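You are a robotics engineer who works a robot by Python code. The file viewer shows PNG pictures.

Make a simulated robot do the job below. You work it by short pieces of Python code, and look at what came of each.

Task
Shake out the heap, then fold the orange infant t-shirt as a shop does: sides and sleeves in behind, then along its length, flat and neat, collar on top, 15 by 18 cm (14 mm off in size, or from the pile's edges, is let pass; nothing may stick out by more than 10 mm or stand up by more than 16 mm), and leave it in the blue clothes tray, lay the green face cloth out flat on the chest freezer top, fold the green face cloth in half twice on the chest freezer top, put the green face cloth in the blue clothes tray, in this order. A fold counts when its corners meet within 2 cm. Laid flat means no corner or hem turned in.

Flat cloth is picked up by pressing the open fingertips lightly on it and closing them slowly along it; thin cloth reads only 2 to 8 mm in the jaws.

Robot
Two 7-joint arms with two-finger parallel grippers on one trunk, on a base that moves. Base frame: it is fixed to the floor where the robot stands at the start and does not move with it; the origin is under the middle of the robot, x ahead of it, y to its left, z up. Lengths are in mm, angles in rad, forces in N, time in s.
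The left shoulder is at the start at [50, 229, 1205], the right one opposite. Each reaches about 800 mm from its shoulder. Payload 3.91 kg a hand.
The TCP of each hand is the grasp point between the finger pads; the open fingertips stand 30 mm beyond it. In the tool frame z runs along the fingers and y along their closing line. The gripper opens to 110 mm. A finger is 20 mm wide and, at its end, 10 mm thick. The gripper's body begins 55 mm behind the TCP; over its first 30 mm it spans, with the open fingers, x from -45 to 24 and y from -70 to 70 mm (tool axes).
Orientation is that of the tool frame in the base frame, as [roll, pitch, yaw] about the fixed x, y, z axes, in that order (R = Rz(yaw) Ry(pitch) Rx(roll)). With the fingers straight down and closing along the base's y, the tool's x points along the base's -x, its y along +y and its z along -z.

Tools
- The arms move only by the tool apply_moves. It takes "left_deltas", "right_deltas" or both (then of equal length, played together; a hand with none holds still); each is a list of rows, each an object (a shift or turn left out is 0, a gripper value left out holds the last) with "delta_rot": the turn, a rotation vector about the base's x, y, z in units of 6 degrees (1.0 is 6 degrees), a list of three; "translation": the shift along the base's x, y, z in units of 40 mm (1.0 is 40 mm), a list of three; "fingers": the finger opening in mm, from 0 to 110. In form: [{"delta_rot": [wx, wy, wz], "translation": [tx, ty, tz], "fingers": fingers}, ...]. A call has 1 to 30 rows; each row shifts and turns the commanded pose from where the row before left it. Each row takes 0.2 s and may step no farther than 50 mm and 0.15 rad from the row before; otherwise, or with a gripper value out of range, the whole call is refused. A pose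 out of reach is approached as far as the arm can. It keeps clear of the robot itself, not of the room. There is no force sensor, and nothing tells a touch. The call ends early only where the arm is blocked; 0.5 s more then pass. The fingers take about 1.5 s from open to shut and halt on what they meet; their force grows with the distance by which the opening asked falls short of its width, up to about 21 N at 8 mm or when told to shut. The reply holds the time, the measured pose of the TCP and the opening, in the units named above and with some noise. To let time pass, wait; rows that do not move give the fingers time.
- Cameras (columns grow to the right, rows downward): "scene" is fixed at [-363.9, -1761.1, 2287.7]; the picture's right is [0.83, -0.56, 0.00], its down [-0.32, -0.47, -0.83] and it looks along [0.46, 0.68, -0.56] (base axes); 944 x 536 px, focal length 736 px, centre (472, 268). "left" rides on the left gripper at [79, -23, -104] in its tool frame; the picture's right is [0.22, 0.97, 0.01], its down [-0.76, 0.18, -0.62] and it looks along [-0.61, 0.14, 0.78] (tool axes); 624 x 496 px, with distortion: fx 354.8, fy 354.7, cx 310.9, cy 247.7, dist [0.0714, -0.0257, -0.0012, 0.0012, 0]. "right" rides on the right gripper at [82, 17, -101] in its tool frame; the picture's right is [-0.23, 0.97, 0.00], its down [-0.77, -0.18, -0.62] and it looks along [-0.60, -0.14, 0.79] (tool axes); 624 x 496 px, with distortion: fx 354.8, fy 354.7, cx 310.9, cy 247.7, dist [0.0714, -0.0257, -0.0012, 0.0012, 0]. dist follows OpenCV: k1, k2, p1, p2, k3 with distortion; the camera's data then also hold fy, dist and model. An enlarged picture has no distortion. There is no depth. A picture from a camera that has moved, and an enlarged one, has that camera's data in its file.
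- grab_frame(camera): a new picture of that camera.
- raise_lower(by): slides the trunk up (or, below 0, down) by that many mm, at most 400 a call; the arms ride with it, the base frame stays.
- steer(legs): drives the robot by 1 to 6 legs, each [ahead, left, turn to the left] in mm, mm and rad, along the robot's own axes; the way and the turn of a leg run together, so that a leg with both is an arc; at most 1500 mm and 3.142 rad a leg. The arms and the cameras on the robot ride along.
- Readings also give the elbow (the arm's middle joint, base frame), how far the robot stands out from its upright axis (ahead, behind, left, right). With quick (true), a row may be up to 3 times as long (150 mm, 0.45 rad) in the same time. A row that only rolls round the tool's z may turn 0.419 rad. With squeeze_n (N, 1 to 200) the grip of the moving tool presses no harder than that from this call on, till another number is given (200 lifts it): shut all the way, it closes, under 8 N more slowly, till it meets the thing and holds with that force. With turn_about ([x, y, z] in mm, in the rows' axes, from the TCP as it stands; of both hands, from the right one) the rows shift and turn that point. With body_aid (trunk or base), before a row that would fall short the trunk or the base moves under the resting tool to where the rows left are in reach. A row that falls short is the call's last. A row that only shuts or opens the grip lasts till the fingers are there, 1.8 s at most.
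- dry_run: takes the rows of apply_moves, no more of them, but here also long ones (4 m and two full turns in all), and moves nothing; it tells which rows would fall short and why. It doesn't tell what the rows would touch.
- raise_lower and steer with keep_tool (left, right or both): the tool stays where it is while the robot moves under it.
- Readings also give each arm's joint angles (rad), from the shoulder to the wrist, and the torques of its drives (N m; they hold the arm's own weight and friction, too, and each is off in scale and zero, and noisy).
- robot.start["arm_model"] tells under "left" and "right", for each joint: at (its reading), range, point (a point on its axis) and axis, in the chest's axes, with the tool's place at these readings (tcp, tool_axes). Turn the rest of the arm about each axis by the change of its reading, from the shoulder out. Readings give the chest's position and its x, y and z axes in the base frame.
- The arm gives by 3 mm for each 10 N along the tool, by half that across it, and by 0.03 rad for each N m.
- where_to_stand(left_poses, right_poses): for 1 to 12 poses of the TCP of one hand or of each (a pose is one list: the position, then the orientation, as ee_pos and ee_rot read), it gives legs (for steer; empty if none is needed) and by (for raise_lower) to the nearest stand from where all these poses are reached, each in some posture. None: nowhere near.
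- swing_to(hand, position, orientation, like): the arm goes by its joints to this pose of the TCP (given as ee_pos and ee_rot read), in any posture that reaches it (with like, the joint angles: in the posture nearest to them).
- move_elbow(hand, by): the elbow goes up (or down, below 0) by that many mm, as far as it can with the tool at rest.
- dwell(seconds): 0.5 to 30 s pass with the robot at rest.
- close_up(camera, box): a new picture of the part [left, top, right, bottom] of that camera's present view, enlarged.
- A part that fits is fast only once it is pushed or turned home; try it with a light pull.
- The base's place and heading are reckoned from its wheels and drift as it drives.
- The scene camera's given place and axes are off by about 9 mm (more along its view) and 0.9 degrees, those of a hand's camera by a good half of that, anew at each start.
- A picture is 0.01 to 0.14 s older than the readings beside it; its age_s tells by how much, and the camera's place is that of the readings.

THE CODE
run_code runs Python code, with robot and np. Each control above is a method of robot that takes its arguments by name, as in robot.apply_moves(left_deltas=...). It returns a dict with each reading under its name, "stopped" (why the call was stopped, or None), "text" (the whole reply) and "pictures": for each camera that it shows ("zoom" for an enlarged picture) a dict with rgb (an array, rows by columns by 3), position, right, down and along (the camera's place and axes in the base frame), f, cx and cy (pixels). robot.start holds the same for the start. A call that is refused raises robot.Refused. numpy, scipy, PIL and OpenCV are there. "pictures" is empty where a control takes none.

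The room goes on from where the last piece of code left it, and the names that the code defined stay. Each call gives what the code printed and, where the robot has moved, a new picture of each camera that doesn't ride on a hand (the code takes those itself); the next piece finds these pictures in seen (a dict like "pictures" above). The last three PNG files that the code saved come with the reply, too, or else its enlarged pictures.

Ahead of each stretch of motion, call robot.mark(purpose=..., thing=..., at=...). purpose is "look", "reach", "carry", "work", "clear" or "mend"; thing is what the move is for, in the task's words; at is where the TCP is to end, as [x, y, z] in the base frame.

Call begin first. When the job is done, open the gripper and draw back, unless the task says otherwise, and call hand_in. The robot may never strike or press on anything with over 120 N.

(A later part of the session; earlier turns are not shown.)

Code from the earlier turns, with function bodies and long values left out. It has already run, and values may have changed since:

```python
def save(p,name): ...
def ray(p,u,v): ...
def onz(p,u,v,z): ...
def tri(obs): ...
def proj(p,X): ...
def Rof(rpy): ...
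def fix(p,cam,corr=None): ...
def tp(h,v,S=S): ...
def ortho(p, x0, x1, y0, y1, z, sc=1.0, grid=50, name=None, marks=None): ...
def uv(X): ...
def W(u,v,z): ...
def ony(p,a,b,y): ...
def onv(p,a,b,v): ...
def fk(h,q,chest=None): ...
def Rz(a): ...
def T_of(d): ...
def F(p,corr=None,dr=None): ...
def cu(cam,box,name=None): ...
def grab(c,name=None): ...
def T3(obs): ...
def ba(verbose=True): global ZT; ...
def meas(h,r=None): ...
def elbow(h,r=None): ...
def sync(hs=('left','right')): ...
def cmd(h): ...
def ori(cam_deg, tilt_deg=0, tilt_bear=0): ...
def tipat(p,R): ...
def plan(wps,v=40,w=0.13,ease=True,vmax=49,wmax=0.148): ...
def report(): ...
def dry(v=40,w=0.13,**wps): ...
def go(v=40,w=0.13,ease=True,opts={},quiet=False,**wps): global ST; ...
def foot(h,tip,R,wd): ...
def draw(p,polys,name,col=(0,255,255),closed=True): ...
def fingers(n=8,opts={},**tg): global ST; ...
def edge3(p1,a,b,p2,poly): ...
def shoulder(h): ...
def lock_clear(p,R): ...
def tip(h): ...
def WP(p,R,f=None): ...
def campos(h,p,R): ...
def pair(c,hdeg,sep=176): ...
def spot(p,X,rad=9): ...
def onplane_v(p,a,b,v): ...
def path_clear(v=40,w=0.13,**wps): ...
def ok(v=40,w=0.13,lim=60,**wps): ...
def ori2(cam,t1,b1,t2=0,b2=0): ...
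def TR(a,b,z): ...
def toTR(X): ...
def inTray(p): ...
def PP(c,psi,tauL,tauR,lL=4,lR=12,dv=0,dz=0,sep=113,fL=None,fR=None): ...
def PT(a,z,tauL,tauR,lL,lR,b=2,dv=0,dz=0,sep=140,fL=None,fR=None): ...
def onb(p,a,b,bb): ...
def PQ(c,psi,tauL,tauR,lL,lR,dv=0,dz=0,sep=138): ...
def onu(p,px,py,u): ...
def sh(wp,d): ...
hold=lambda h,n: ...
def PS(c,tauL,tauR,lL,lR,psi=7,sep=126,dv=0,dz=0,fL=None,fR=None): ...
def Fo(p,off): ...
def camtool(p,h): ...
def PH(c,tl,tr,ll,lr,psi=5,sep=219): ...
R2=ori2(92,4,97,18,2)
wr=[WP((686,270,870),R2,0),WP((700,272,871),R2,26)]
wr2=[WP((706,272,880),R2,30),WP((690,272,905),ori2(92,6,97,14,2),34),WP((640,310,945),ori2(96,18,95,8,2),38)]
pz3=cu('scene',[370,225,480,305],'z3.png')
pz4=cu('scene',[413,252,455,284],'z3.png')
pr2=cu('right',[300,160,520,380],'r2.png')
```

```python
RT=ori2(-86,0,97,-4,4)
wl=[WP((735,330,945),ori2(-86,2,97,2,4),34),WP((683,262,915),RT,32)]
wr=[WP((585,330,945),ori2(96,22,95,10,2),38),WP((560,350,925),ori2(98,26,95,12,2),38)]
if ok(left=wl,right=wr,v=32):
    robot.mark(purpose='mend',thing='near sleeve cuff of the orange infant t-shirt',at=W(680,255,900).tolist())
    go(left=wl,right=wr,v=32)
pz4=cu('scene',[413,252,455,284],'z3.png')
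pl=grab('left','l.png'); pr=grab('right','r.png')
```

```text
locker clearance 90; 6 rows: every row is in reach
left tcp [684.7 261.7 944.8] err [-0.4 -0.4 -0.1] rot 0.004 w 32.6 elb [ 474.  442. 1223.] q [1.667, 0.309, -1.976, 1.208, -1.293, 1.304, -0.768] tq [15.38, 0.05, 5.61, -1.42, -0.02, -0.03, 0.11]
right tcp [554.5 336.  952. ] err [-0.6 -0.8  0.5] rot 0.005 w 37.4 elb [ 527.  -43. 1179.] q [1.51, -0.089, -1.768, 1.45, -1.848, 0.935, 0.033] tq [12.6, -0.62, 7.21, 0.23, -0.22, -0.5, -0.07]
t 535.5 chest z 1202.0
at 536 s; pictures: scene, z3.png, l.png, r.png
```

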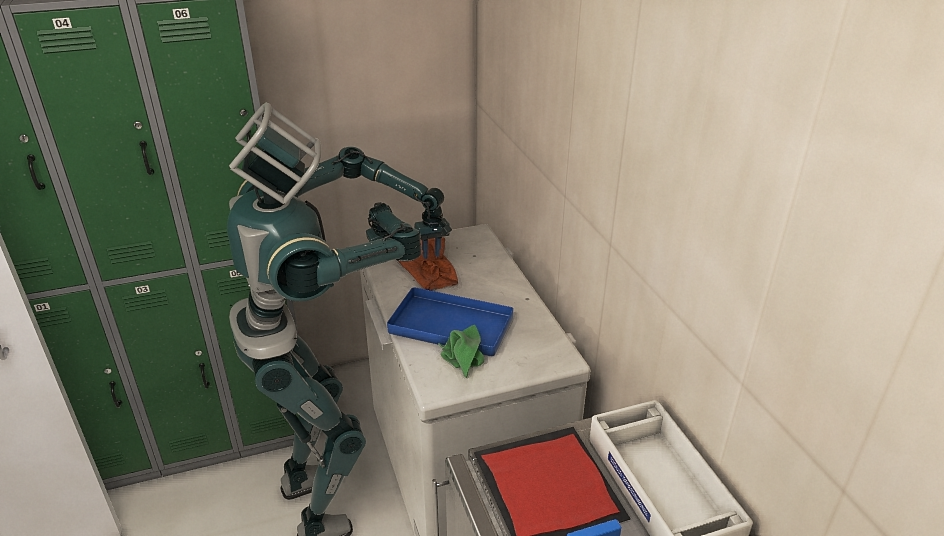

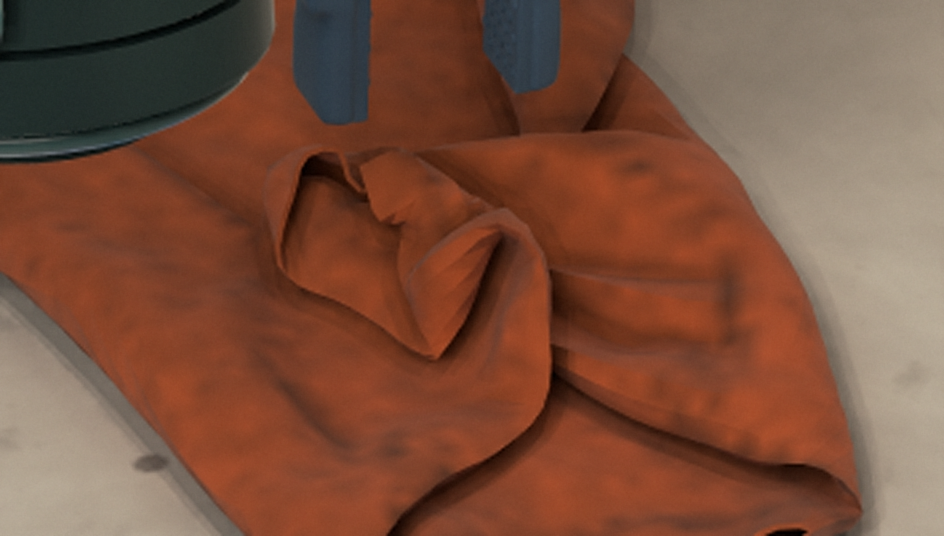

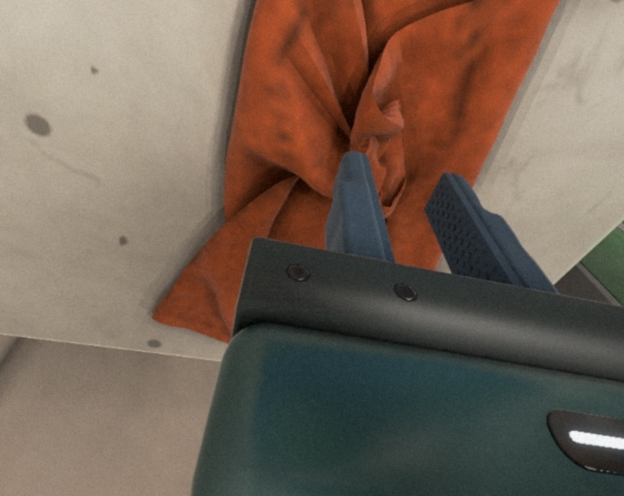

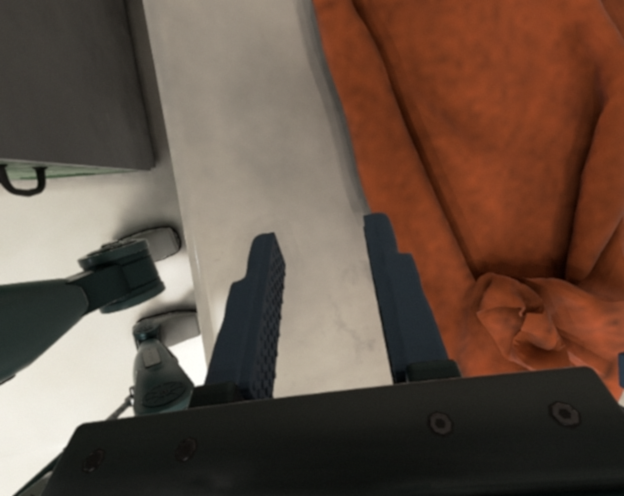

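```python
pl2=cu('left',[290,40,490,240],'l2.png')
pr2=cu('right',[440,230,620,400],'r2.png')
```

```text
at 536 s; pictures: l2.png, r2.png
```

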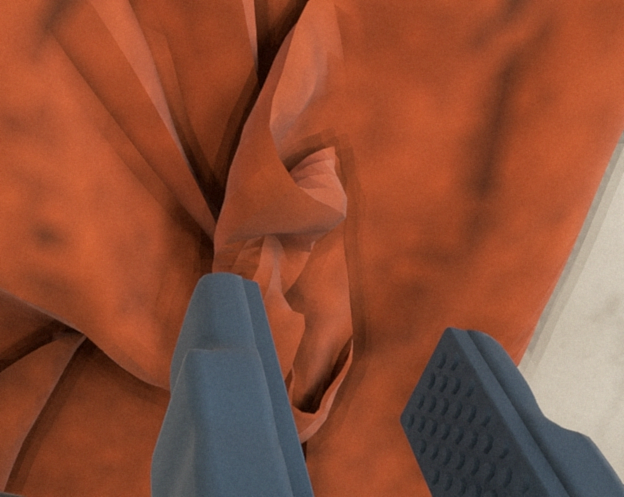

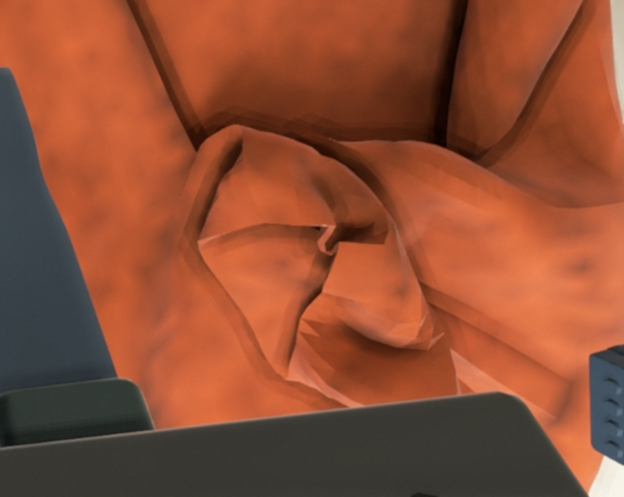

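```python
print('corner',T3([(pl2,334,148),(pz4,435,358)]), T3([(pl2,334,148),(pr2,287,378)]))
print('bulge',T3([(pl2,346,208),(pz4,408,283)]))
print('ring outer',T3([(pl2,352,340),(pz4,285,272)]),T3([(pl2,352,340),(pr2,199,243)]))
print('bend top',T3([(pl2,232,240),(pz4,503,212)]),T3([(pl2,232,240),(pr2,428,345)]))
qT=np.array([679,250,864.])
RT=ori2(-86,0,97,-4,4)
draw(pl2,foot('left',qT,RT,32),'d1.png')
draw(pz4,foot('left',qT,RT,32),'d2.png')
```

```text
corner (array([679.3, 241.9, 863.5]), [0.3, 0.3]) (array([682.8, 242.2, 868.5]), [2.1, 2.1])
bulge (array([676.6, 248.9, 878.5]), [1.2, 1.2])
ring outer (array([656.7, 279.8, 866.5]), [0.5, 0.5]) (array([660.6, 279.4, 870.5]), [2.2, 2.2])
bend top (array([699.5, 257.3, 887.4]), [0.0, 0.0]) (array([700.8, 257.9, 888.7]), [1.4, 1.4])
at 536 s; pictures: d1.png, d2.png
```

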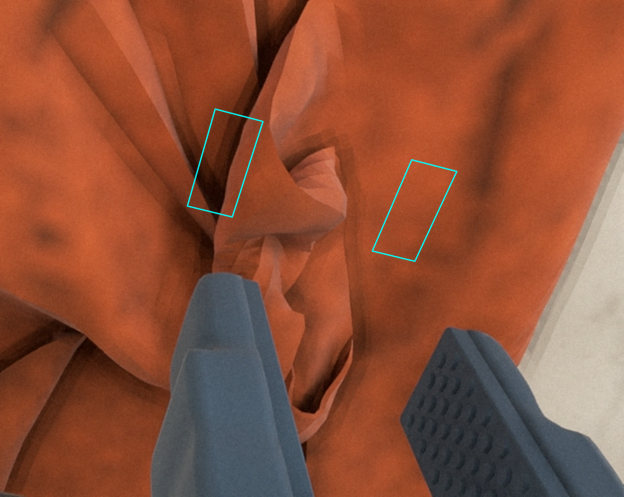

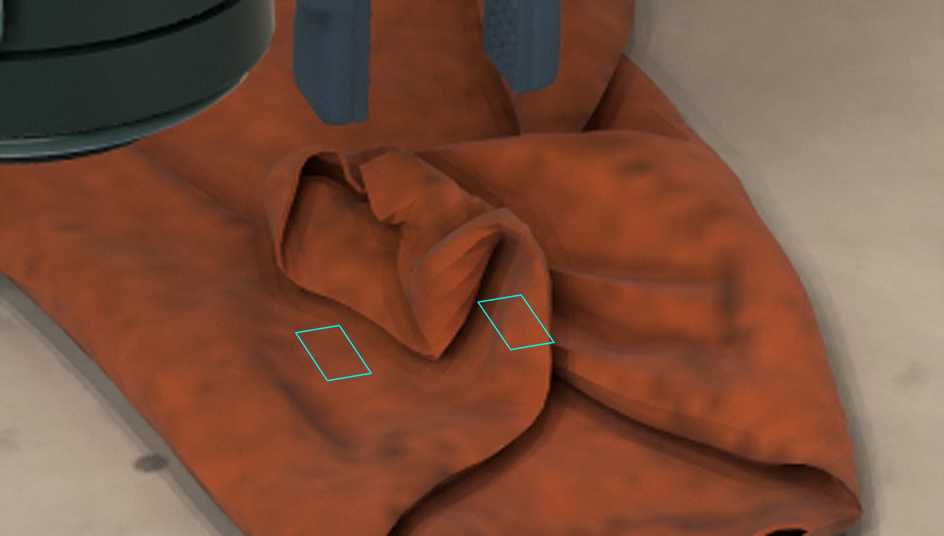

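```python
qT=np.array([675,249,865.])
robot.mark(purpose='mend',thing='near sleeve cuff of the orange infant t-shirt',at=W(*tipat(qT,RT)).tolist())
wl=[WP(qT+[1,2,28],RT,26),WP(qT,RT,26)]
if ok(left=wl,v=[24,14]):
    go(left=wl,v=[24,14],quiet=True)
    fingers(6,left=0)
    go(left=[WP((684,254,892),ori2(-86,0,97,0,4))],v=14)
pz4=cu('scene',[413,248,461,284],'z3.png')
pl=grab('left','l.png'); pr2=cu('right',[440,230,620,400],'r2.png')
```

```text
locker clearance 93; 5 rows: every row is in reach
left tcp [676.3 248.3 894.7] err [-0.8 -0.9 -0.2] rot 0.004 w 3.1 elb [ 478.  433. 1196.] q [1.578, 0.274, -2.0, 1.19, -1.34, 1.222, -0.738] tq [15.56, 0.15, 5.68, -1.42, -0.01, 0.06, 0.11]
right tcp [554.5 335.9 952. ] err [-0.6 -0.9  0.5] rot 0.005 w 37.4 elb [ 527.  -42. 1180.] q [1.51, -0.089, -1.768, 1.45, -1.848, 0.935, 0.033] tq [12.74, -0.28, 7.26, 0.06, -0.16, -0.58, -0.12]
t 543.5 chest z 1202.0
left tcp [682.9 253.3 921.7] err [-1.1 -0.7 -0.3] rot 0.006 w 2.9 elb [ 473.  444. 1214.] q [1.637, 0.314, -1.993, 1.262, -1.372, 1.208, -0.7] tq [15.66, 0.07, 5.83, -1.94, -0.05, 0.09, 0.06]
right tcp [554.5 335.9 952. ] err [-0.6 -0.9  0.5] rot 0.005 w 37.4 elb [ 527.  -42. 1180.] q [1.51, -0.089, -1.768, 1.45, -1.848, 0.935, 0.033] tq [12.82, -0.27, 7.26, 0.05, -0.16, -0.56, -0.11]
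t 544.8 chest z 1202.0
at 545 s; pictures: scene, z3.png, l.png, r2.png
```

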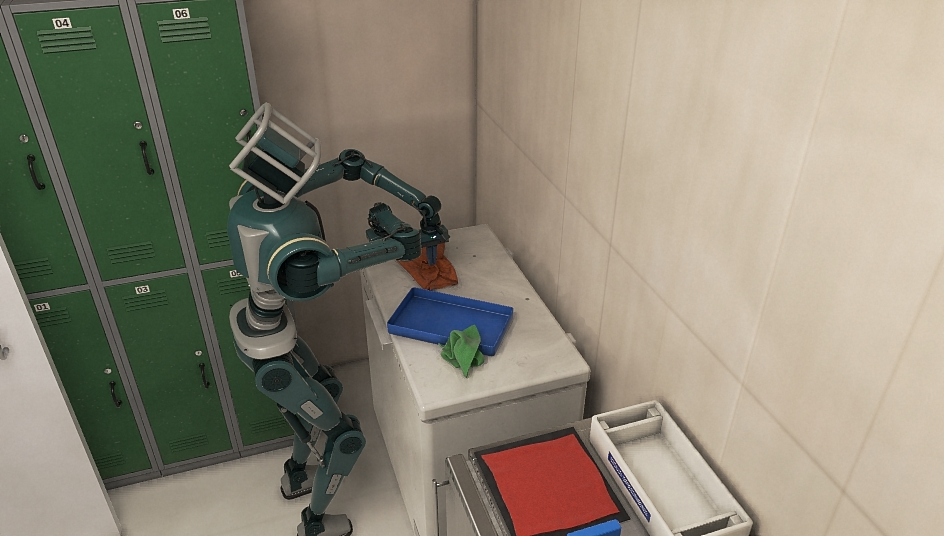

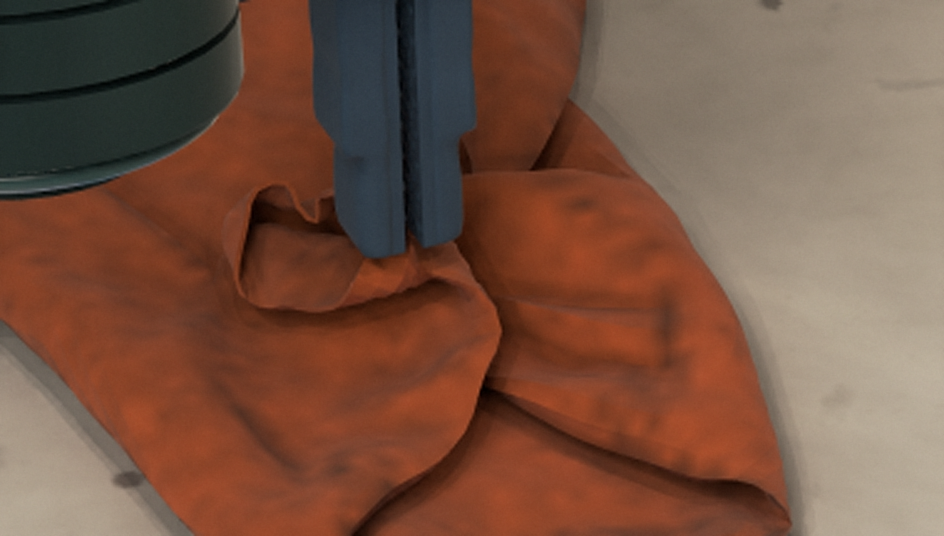

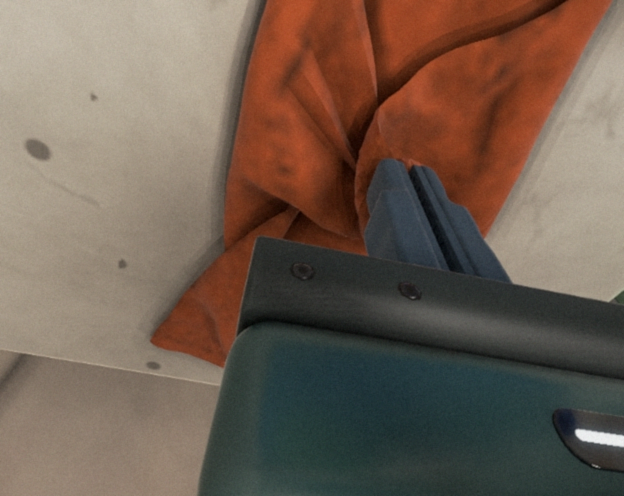

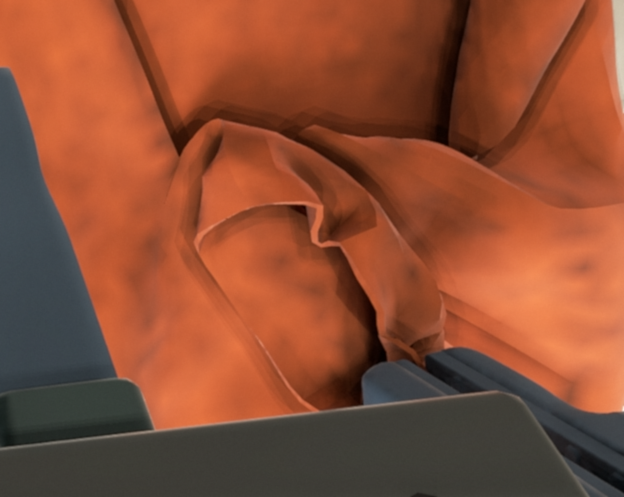

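```python
robot.mark(purpose='work',thing='near sleeve of the orange infant t-shirt, laid flat behind',at=W(722,278,905).tolist())
wl=[WP((706,266,898),ori2(-86,0,97,8,4)),WP((729,277,880),ori2(-86,0,97,18,4))]
if ok(left=wl,v=14): go(left=wl,v=14)
pz4=cu('scene',[405,243,471,293],'z3.png')
pl=grab('left','l.png'); pr2=cu('right',[400,200,620,400],'r2.png')
```

```text
locker clearance 85; 5 rows: every row is in reach
left tcp [717.9 275.4 908.6] err [-1.8 -0.9  0.1] rot 0.008 w 2.9 elb [ 465.  463. 1217.] q [1.656, 0.379, -2.084, 1.391, -1.702, 0.941, -0.492] tq [15.38, 0.54, 5.86, -1.54, -0.28, -0.16, 0.07]
right tcp [554.5 335.9 952. ] err [-0.6 -0.9  0.5] rot 0.005 w 37.4 elb [ 527.  -42. 1180.] q [1.51, -0.089, -1.768, 1.45, -1.848, 0.935, 0.033] tq [12.79, -0.36, 7.25, 0.05, -0.16, -0.58, -0.12]
t 546.3 chest z 1202.0
at 546 s; pictures: scene, z3.png, l.png, r2.png
```

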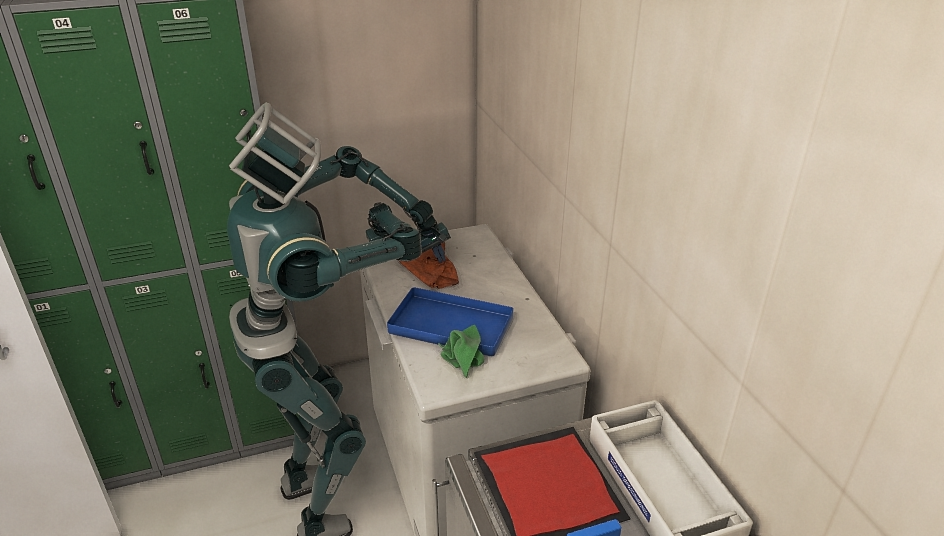

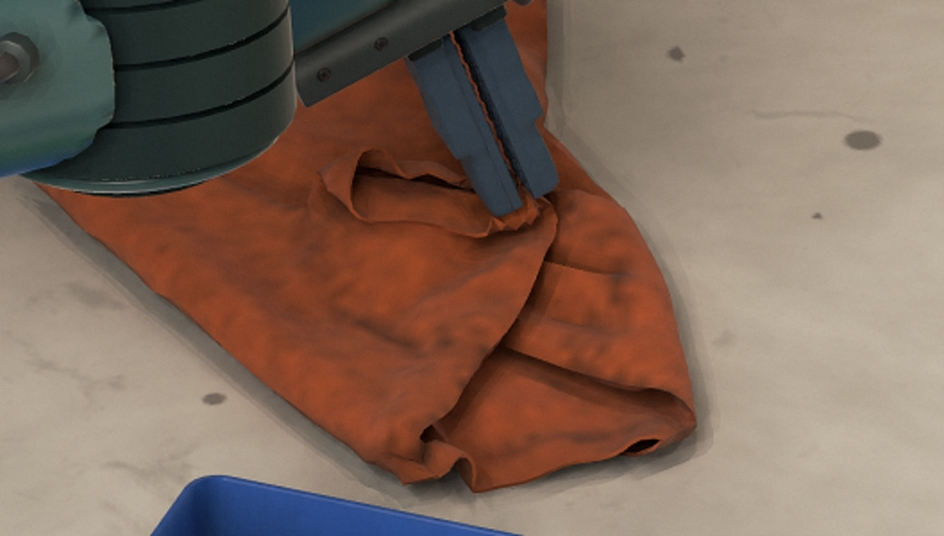

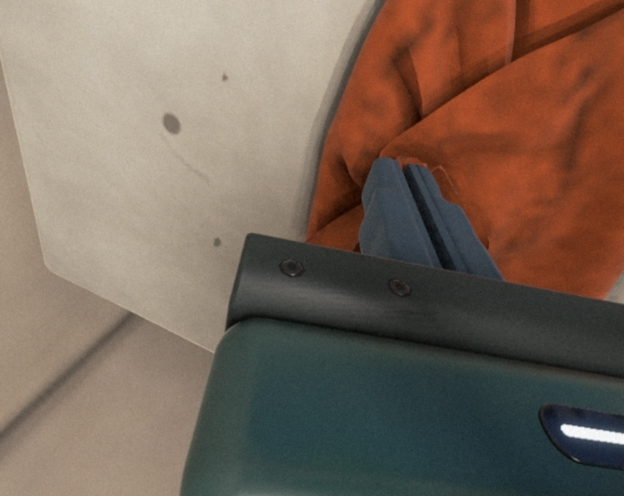

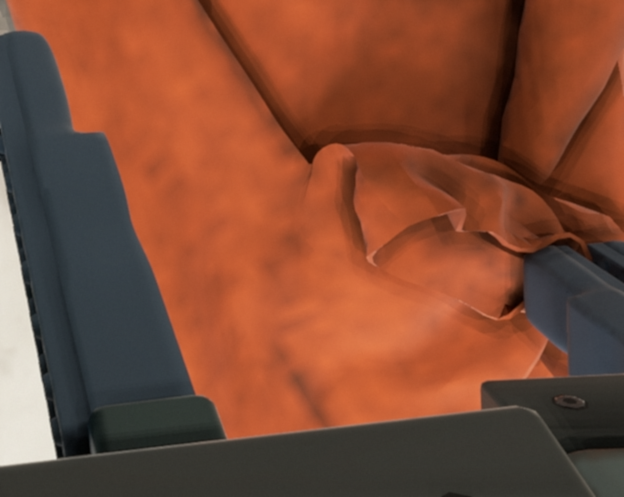

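```python
pz3=cu('scene',[370,225,480,305],'z3.png')
ortho(F(pz3),560,820,130,420,857,2.6,grid=20,name='os.png');
ortho(F(pl),560,820,130,420,857,2.6,grid=20,name='ol.png');
```

```text
at 546 s; pictures: z3.png, os.png, ol.png
```

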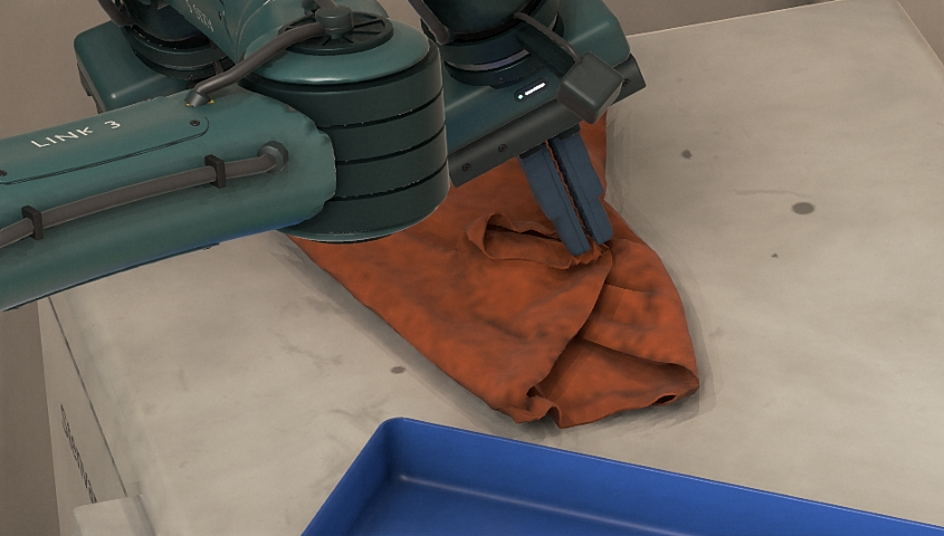

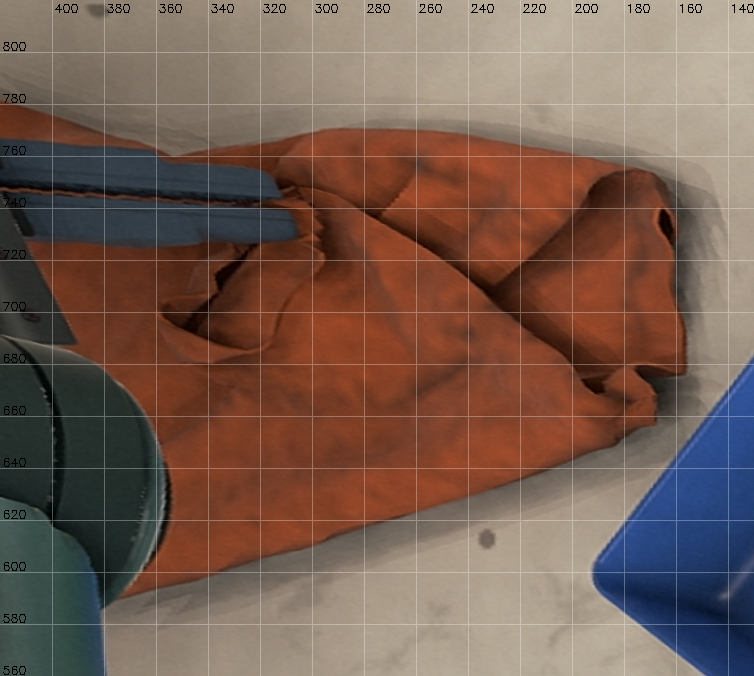

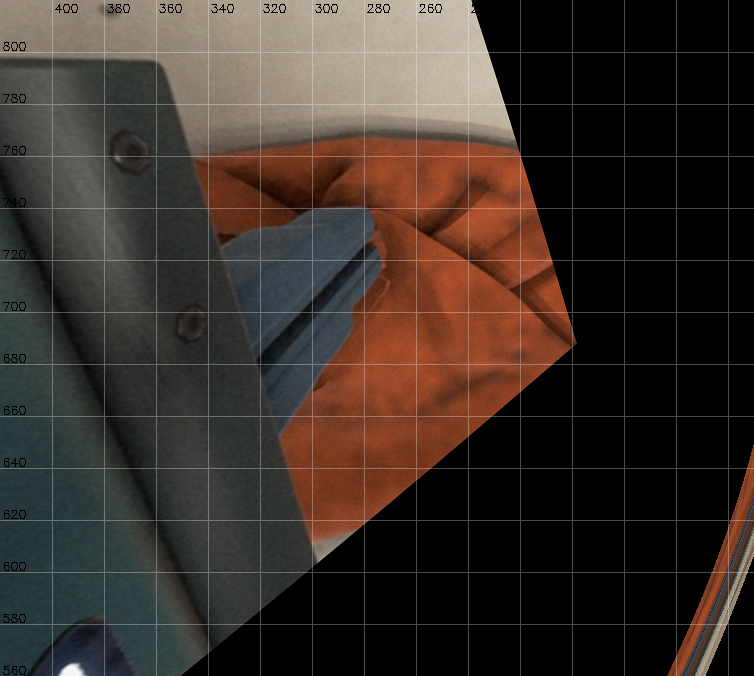

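```python
robot.mark(purpose='mend',thing='near sleeve cuff of the orange infant t-shirt',at=W(690,290,945).tolist())
R3=ori2(-86,0,97,16,4)
wl=[WP((724,275,874),R3,0),WP((722,275,875),R3,20),WP((716,277,895),ori2(-86,0,97,12,4),26),WP((692,300,918),ori2(-86,0,97,0,4),30)]
if ok(left=wl,v=[10,1.5,16,24]): go(left=wl,v=[10,1.5,16,24])
pz4=cu('scene',[405,243,471,293],'z3.png')
pl=grab('left','l.png'); pr2=cu('right',[400,200,620,400],'r2.png')
```

```text
locker clearance 85; 7 rows: every row is in reach
left tcp [690.6 299.  948.1] err [-1.4 -1.   0.1] rot 0.005 w 30.1 elb [ 461.  472. 1227.] q [1.682, 0.414, -1.977, 1.276, -1.356, 1.255, -0.792] tq [16.21, 0.34, 5.67, -1.57, -0.18, 0.03, 0.16]
right tcp [554.5 335.8 952. ] err [-0.6 -1.   0.5] rot 0.005 w 37.4 elb [ 527.  -42. 1180.] q [1.51, -0.089, -1.768, 1.45, -1.848, 0.935, 0.033] tq [12.8, -0.24, 7.24, 0.06, -0.16, -0.57, -0.11]
t 548.2 chest z 1202.0
at 548 s; pictures: scene, z3.png, l.png, r2.png
```

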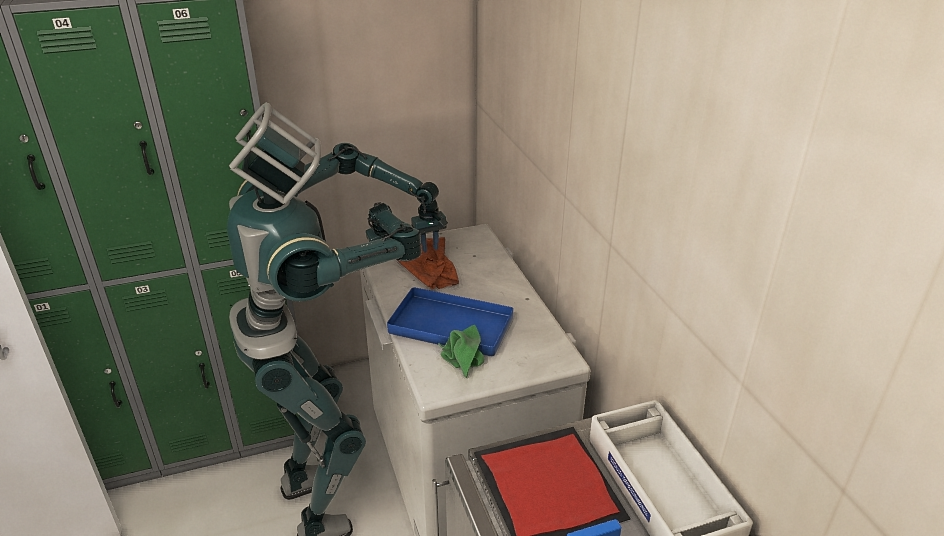

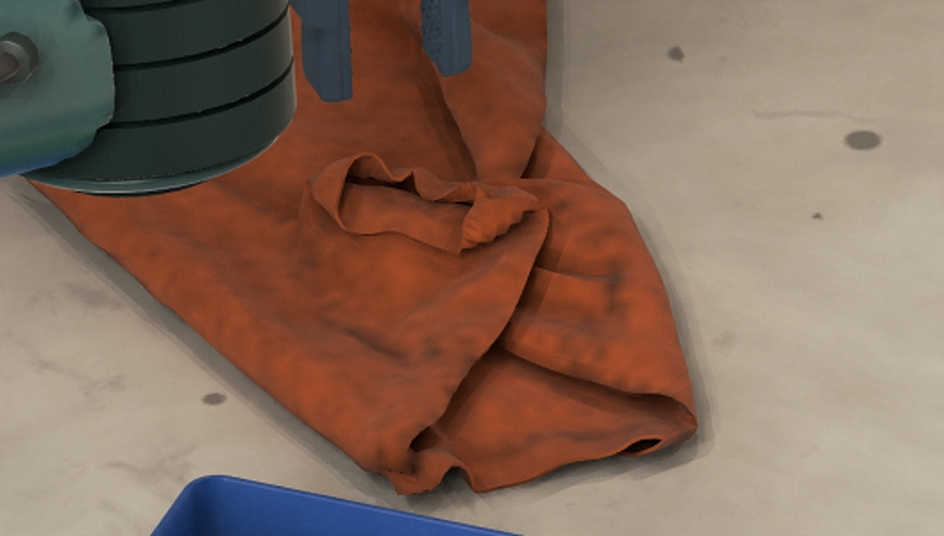

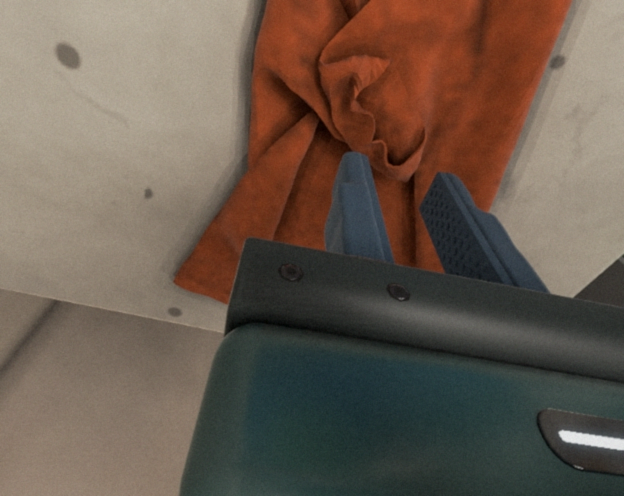

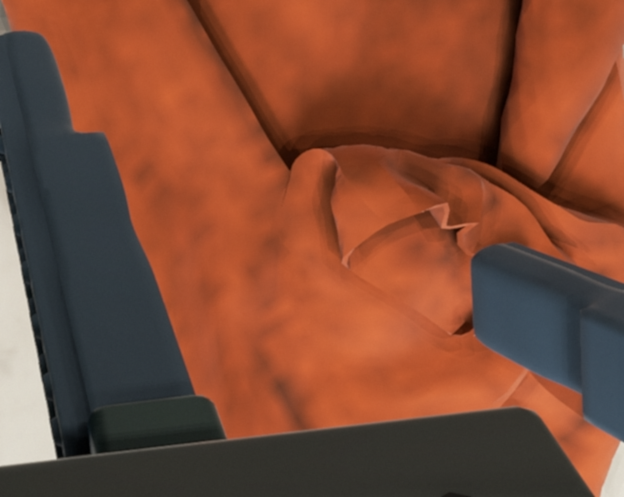

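```python
pl2=cu('left',[280,20,480,200],'l2.png')
pz5=cu('scene',[421,251,449,272],'z5.png')
```

```text
at 548 s; pictures: l2.png, z5.png
```

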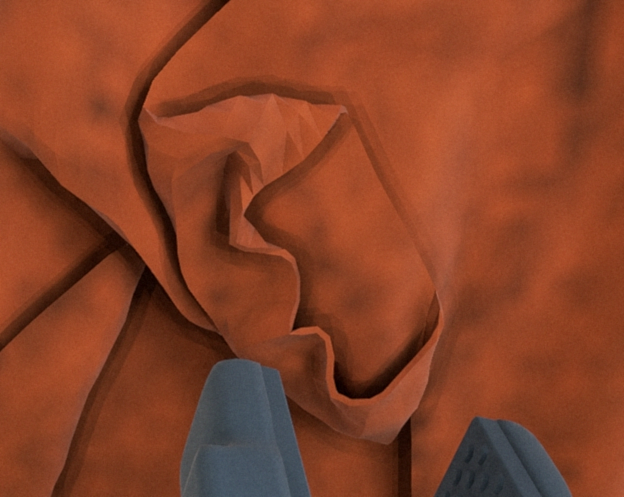

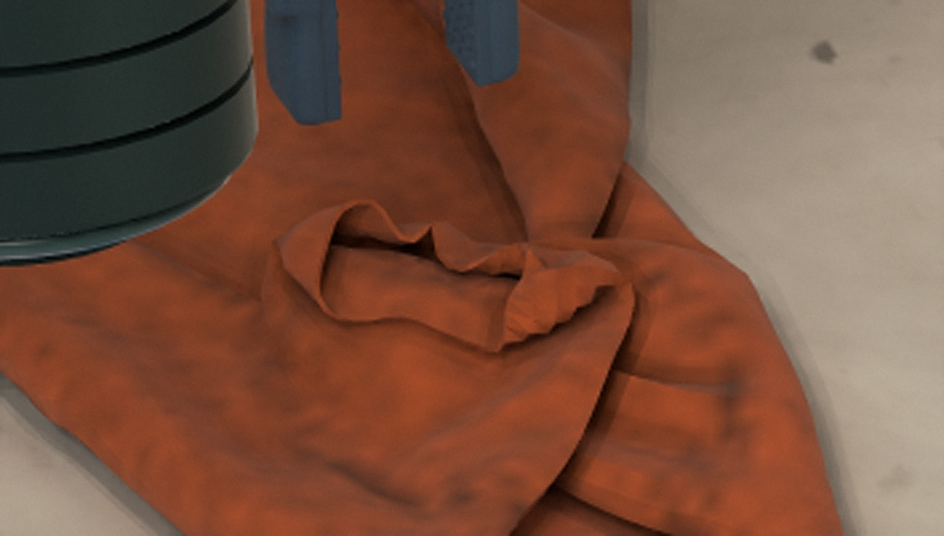

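```python
for n,a,b in [('upper corner',(345,109),(498,350)),('bend upper',(145,113),(625,282)),('low edge',(438,295),(335,318)),('ring top',(362,402),(365,203)),('kink',(296,331),(432,228)),('kink2',(246,213),(527,247)),('armpit',(390,440),(277,243))]:
    print(n,T3([(pl2,*a),(pz5,*b)]))
```

```text
upper corner (array([702.8, 261.8, 875.2]), [0.2, 0.2])
bend upper (array([734.4, 270.9, 880.4]), [0.3, 0.3])
low edge (array([673.1, 285.2, 875.1]), [0.1, 0.1])
ring top (array([684.5, 301.1, 893.2]), [0.5, 0.5])
kink (array([698.4, 295.2, 887. ]), [0.2, 0.2])
kink2 (array([714.8, 278.5, 889. ]), [0.2, 0.2])
armpit (array([668.6, 314.1, 877.4]), [0.6, 0.6])
at 548 s; pictures: none, as the robot has not moved
```

```python
RT=ori2(-40,0,97,0,4); qT=np.array([699,291,876.])
draw(pl2,foot('left',qT,RT,26),'d1.png')
robot.mark(purpose='mend',thing='near sleeve cuff of the orange infant t-shirt',at=W(*tipat(qT,RT)).tolist())
wl=[WP(qT+[-1,1,26],RT,26),WP(qT,RT,26)]
if ok(left=wl,v=[24,12],w=0.14):
    go(left=wl,v=[24,12],w=0.14,quiet=True)
    fingers(6,left=0)
    go(left=[WP((696,292,918),RT)],v=14)
pz4=cu('scene',[405,238,471,288],'z3.png')
pl=grab('left'); pr2=cu('right',[400,200,620,400],'r2.png')
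```

```text
locker clearance 86; 9 rows: every row is in reach
left tcp [697.7 290.4 905.5] err [-1.3 -0.6 -0.5] rot 0.004 w 1.8 elb [ 470.  453. 1209.] q [1.62, 0.34, -2.046, 1.187, -1.346, 1.164, -0.005] tq [16.07, 0.17, 5.35, -1.8, -0.07, -0.01, 0.1]
right tcp [554.5 335.9 952. ] err [-0.6 -0.9  0.5] rot 0.005 w 37.4 elb [ 527.  -42. 1180.] q [1.508, -0.089, -1.77, 1.449, -1.85, 0.934, 0.033] tq [12.71, -0.28, 7.26, 0.08, -0.15, -0.57, -0.12]
t 552.9 chest z 1203.7
left tcp [694.5 290.6 946.5] err [-1.5 -1.4 -1.5] rot 0.005 w 1.5 elb [ 465.  460. 1236.] q [1.71, 0.367, -2.047, 1.251, -1.302, 1.213, 0.01] tq [15.49, -0.35, 5.39, -1.83, -0.18, -0.08, 0.14]
right tcp [554.6 335.9 952. ] err [-0.5 -0.8  0.5] rot 0.005 w 37.4 elb [ 527.  -42. 1180.] q [1.508, -0.089, -1.77, 1.449, -1.85, 0.934, 0.033] tq [12.73, -0.36, 7.28, 0.04, -0.15, -0.58, -0.12]
t 555.0 chest z 1203.5
at 556 s; pictures: scene, d1.png, z3.png, r2.png
```

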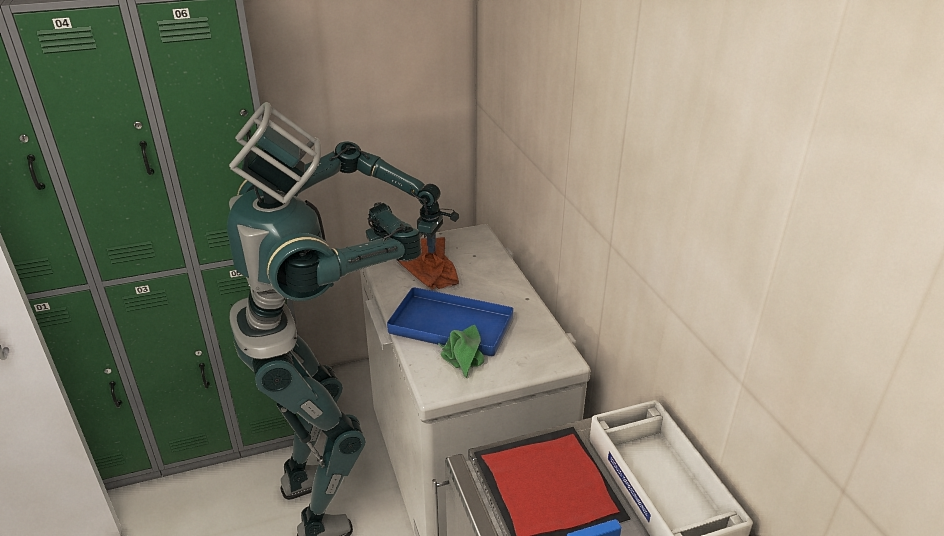

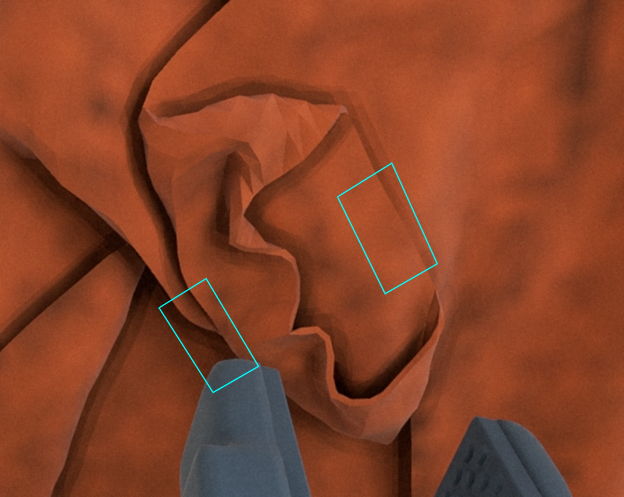

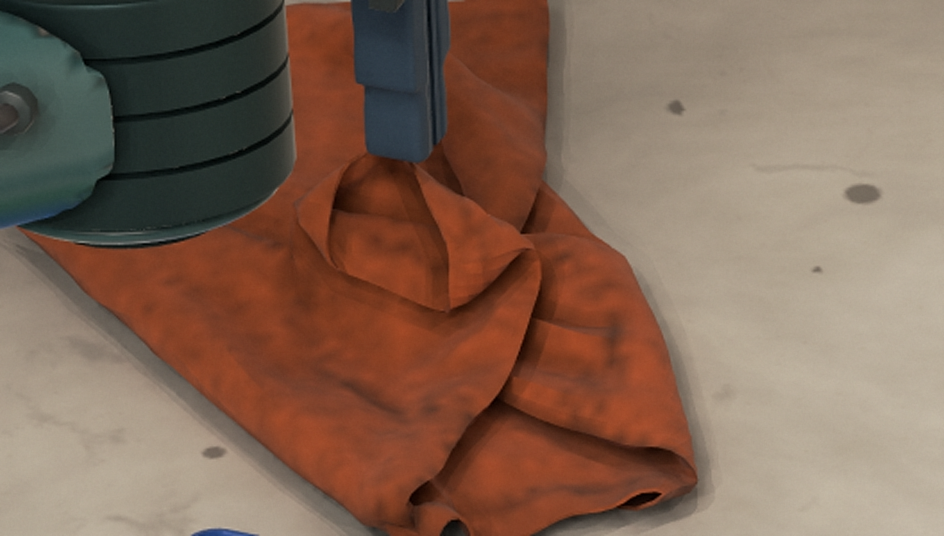

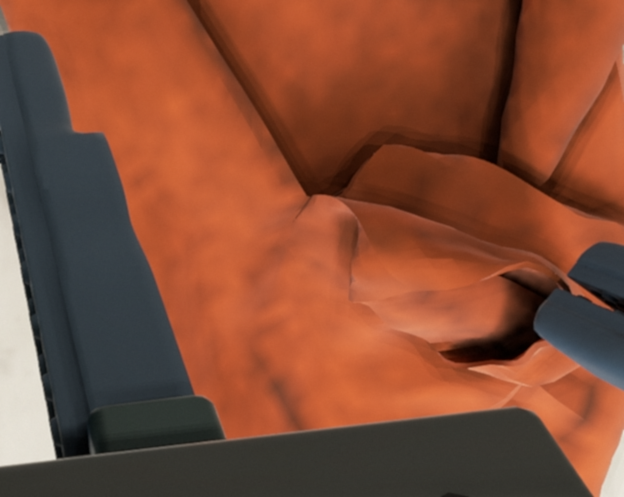

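```python
wl=[WP((680,288,950),RT),WP((650,280,975),ori2(-48,0,97,-8,4))]
if ok(left=wl,v=16): go(left=wl,v=16)
pz4=cu('scene',[390,225,478,295],'z3.png')
pl=grab('left','l.png'); pr=grab('right','r.png')
```

```text
locker clearance 84; 6 rows: every row is in reach
left tcp [ 652.6  279.1 1003.4] err [-1.6 -1.2 -1.3] rot 0.007 w 0.0 elb [ 456.  472. 1263.] q [1.803, 0.412, -1.981, 1.363, -1.187, 1.401, -0.084] tq [14.52, -0.65, 5.79, -2.21, 0.0, 0.1, 0.09]
right tcp [554.5 335.9 952. ] err [-0.6 -0.9  0.5] rot 0.005 w 37.4 elb [ 527.  -42. 1180.] q [1.508, -0.089, -1.77, 1.449, -1.85, 0.934, 0.033] tq [12.85, -0.39, 7.28, 0.07, -0.17, -0.57, -0.11]
t 559.7 chest z 1203.5
at 560 s; pictures: scene, z3.png, l.png, r.png
```

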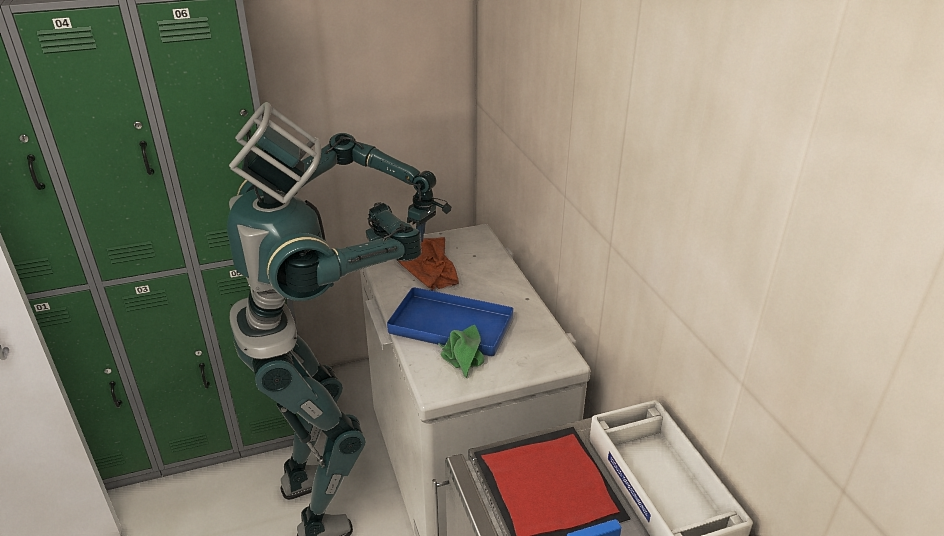

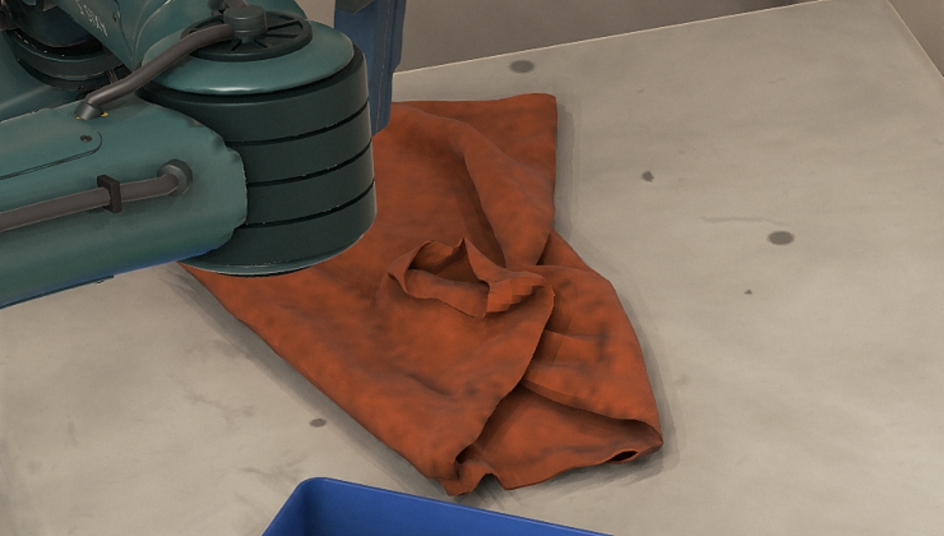

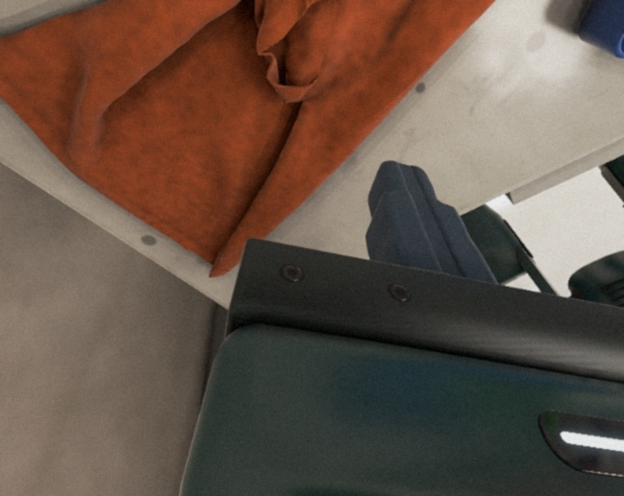

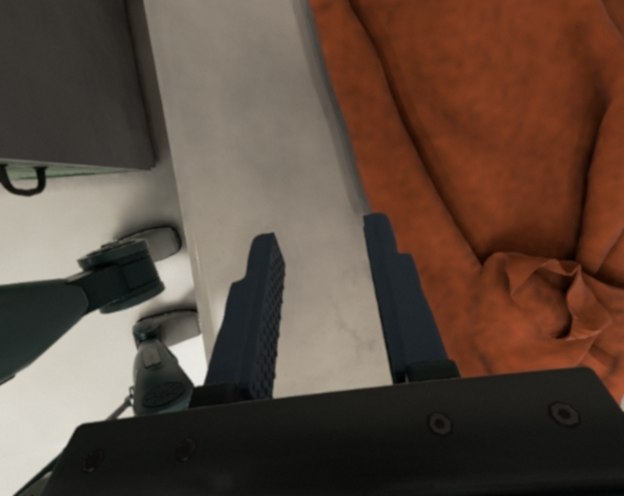

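```python
pl2=cu('left',[200,0,360,130],'l2.png')
pz5=cu('scene',[421,250,449,271],'z5.png')
pr2=cu('right',[464,220,624,370],'r2.png')
```

```text
at 560 s; pictures: l2.png, z5.png, r2.png
```

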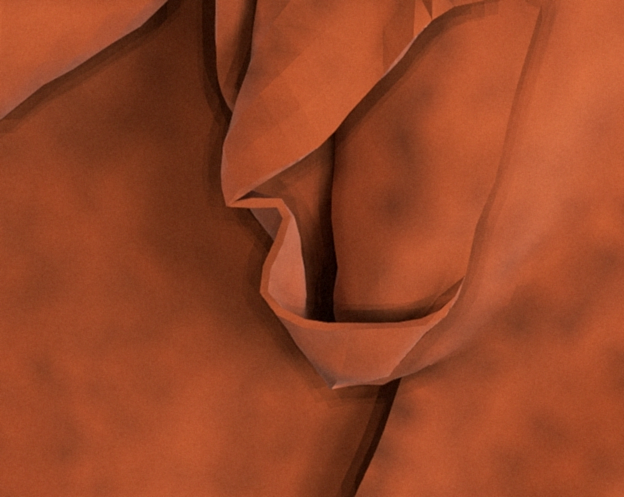

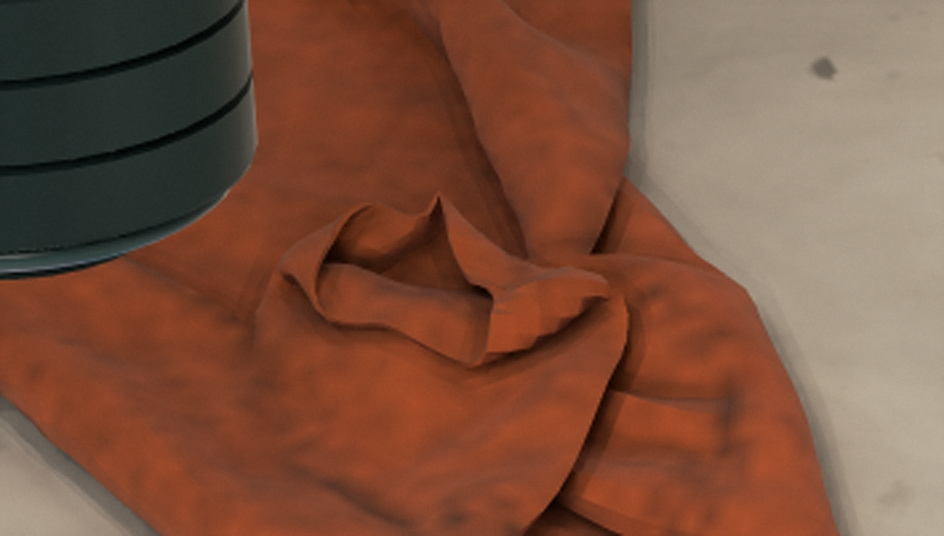

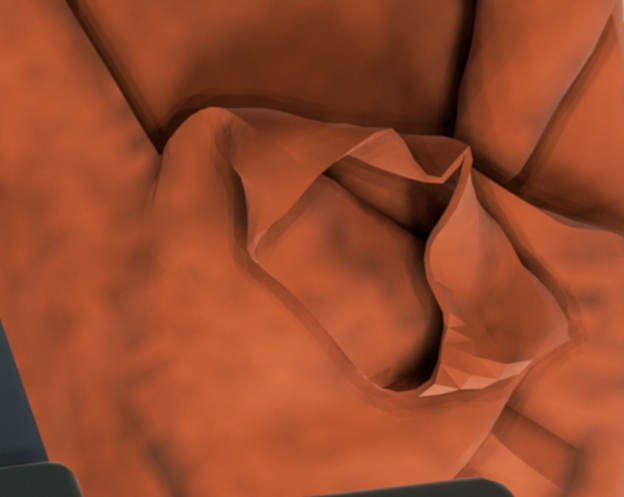

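```python
for n,a,b in [('upper corner',(385,392),(480,366)),('corner2',(425,393),(488,352)),('wall edge',(442,315),(492,295)),('bend upper',(568,335),(607,285)),('peak',(469,150),(440,196)),('low edge',(253,260),(325,320)),('armpit',(215,110),(280,268))]:
    print(n,T3([(pr2,*a),(pz5,*b)]))
print(T3([(pl2,229,203),(pz5,440,196)]),T3([(pl2,540,10),(pz5,480,366)]),T3([(pl2,462,285),(pz5,325,320)]))
```

```text
upper corner (array([701.5, 260.8, 879.3]), [3.8, 3.8])
corner2 (array([704.7, 261.7, 883. ]), [5.3, 5.3])
wall edge (array([708.8, 277.6, 885.1]), [3.0, 3.0])
bend upper (array([732.7, 270.7, 887.2]), [3.1, 3.1])
peak (array([707.1, 310.8, 891.3]), [3.4, 3.4])
low edge (array([675.4, 290.9, 877.8]), [3.9, 3.9])
armpit (array([672.3, 319.4, 873.6]), [2.8, 2.8])
(array([704.9, 312.5, 887.8]), [0.3, 0.3]) (array([697.7, 264.5, 875.1]), [2.0, 2.0]) (array([672.4, 293.8, 873.9]), [0.8, 0.8])
at 560 s; pictures: none, as the robot has not moved
```

```python
RT=ori2(12,0,97,0,4); qT=np.array([702,268,867.])
draw(pz5,foot('left',qT,RT,28),'d1.png')
robot.mark(purpose='mend',thing='near sleeve cuff of the orange infant t-shirt',at=W(*tipat(qT,RT)).tolist())
wl=[WP(qT+[-4,1,40],RT,28),WP(qT,RT,28)]
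if ok(left=wl,v=[28,14],w=0.14):
    go(left=wl,v=[28,14],w=0.14,quiet=True)
    fingers(6,left=0)
    go(left=[WP((706,276,903),RT)],v=12)
pz4=cu('scene',[405,238,471,288],'z3.png')
pl=grab('left'); pr2=cu('right',[424,200,624,400],'r2.png')
```

```text
locker clearance 86; 12 rows: every row is in reach
left tcp [701.  267.1 895.7] err [-1.  -0.9 -1.3] rot 0.004 w 2.4 elb [ 480.  425. 1214.] q [1.642, 0.244, -2.145, 1.129, -1.244, 1.108, 0.895] tq [16.28, 0.35, 5.16, -1.97, -0.09, 0.01, 0.09]
right tcp [554.5 335.9 952. ] err [-0.6 -0.9  0.5] rot 0.005 w 37.4 elb [ 527.  -42. 1180.] q [1.508, -0.089, -1.77, 1.45, -1.85, 0.934, 0.033] tq [12.76, -0.27, 7.26, 0.06, -0.17, -0.58, -0.11]
t 565.3 chest z 1203.3
left tcp [704.9 275.4 931.6] err [-1.1 -0.6 -1.4] rot 0.004 w 2.4 elb [ 475.  434. 1233.] q [1.705, 0.276, -2.122, 1.155, -1.222, 1.168, 0.88] tq [15.85, -0.25, 5.37, -2.31, -0.05, 0.11, 0.05]
right tcp [554.5 335.9 952. ] err [-0.6 -0.9  0.5] rot 0.005 w 37.4 elb [ 527.  -42. 1180.] q [1.508, -0.089, -1.77, 1.45, -1.85, 0.934, 0.033] tq [12.84, -0.33, 7.22, 0.07, -0.18, -0.57, -0.11]
t 566.8 chest z 1203.3
at 567 s; pictures: scene, d1.png, z3.png, r2.png
```

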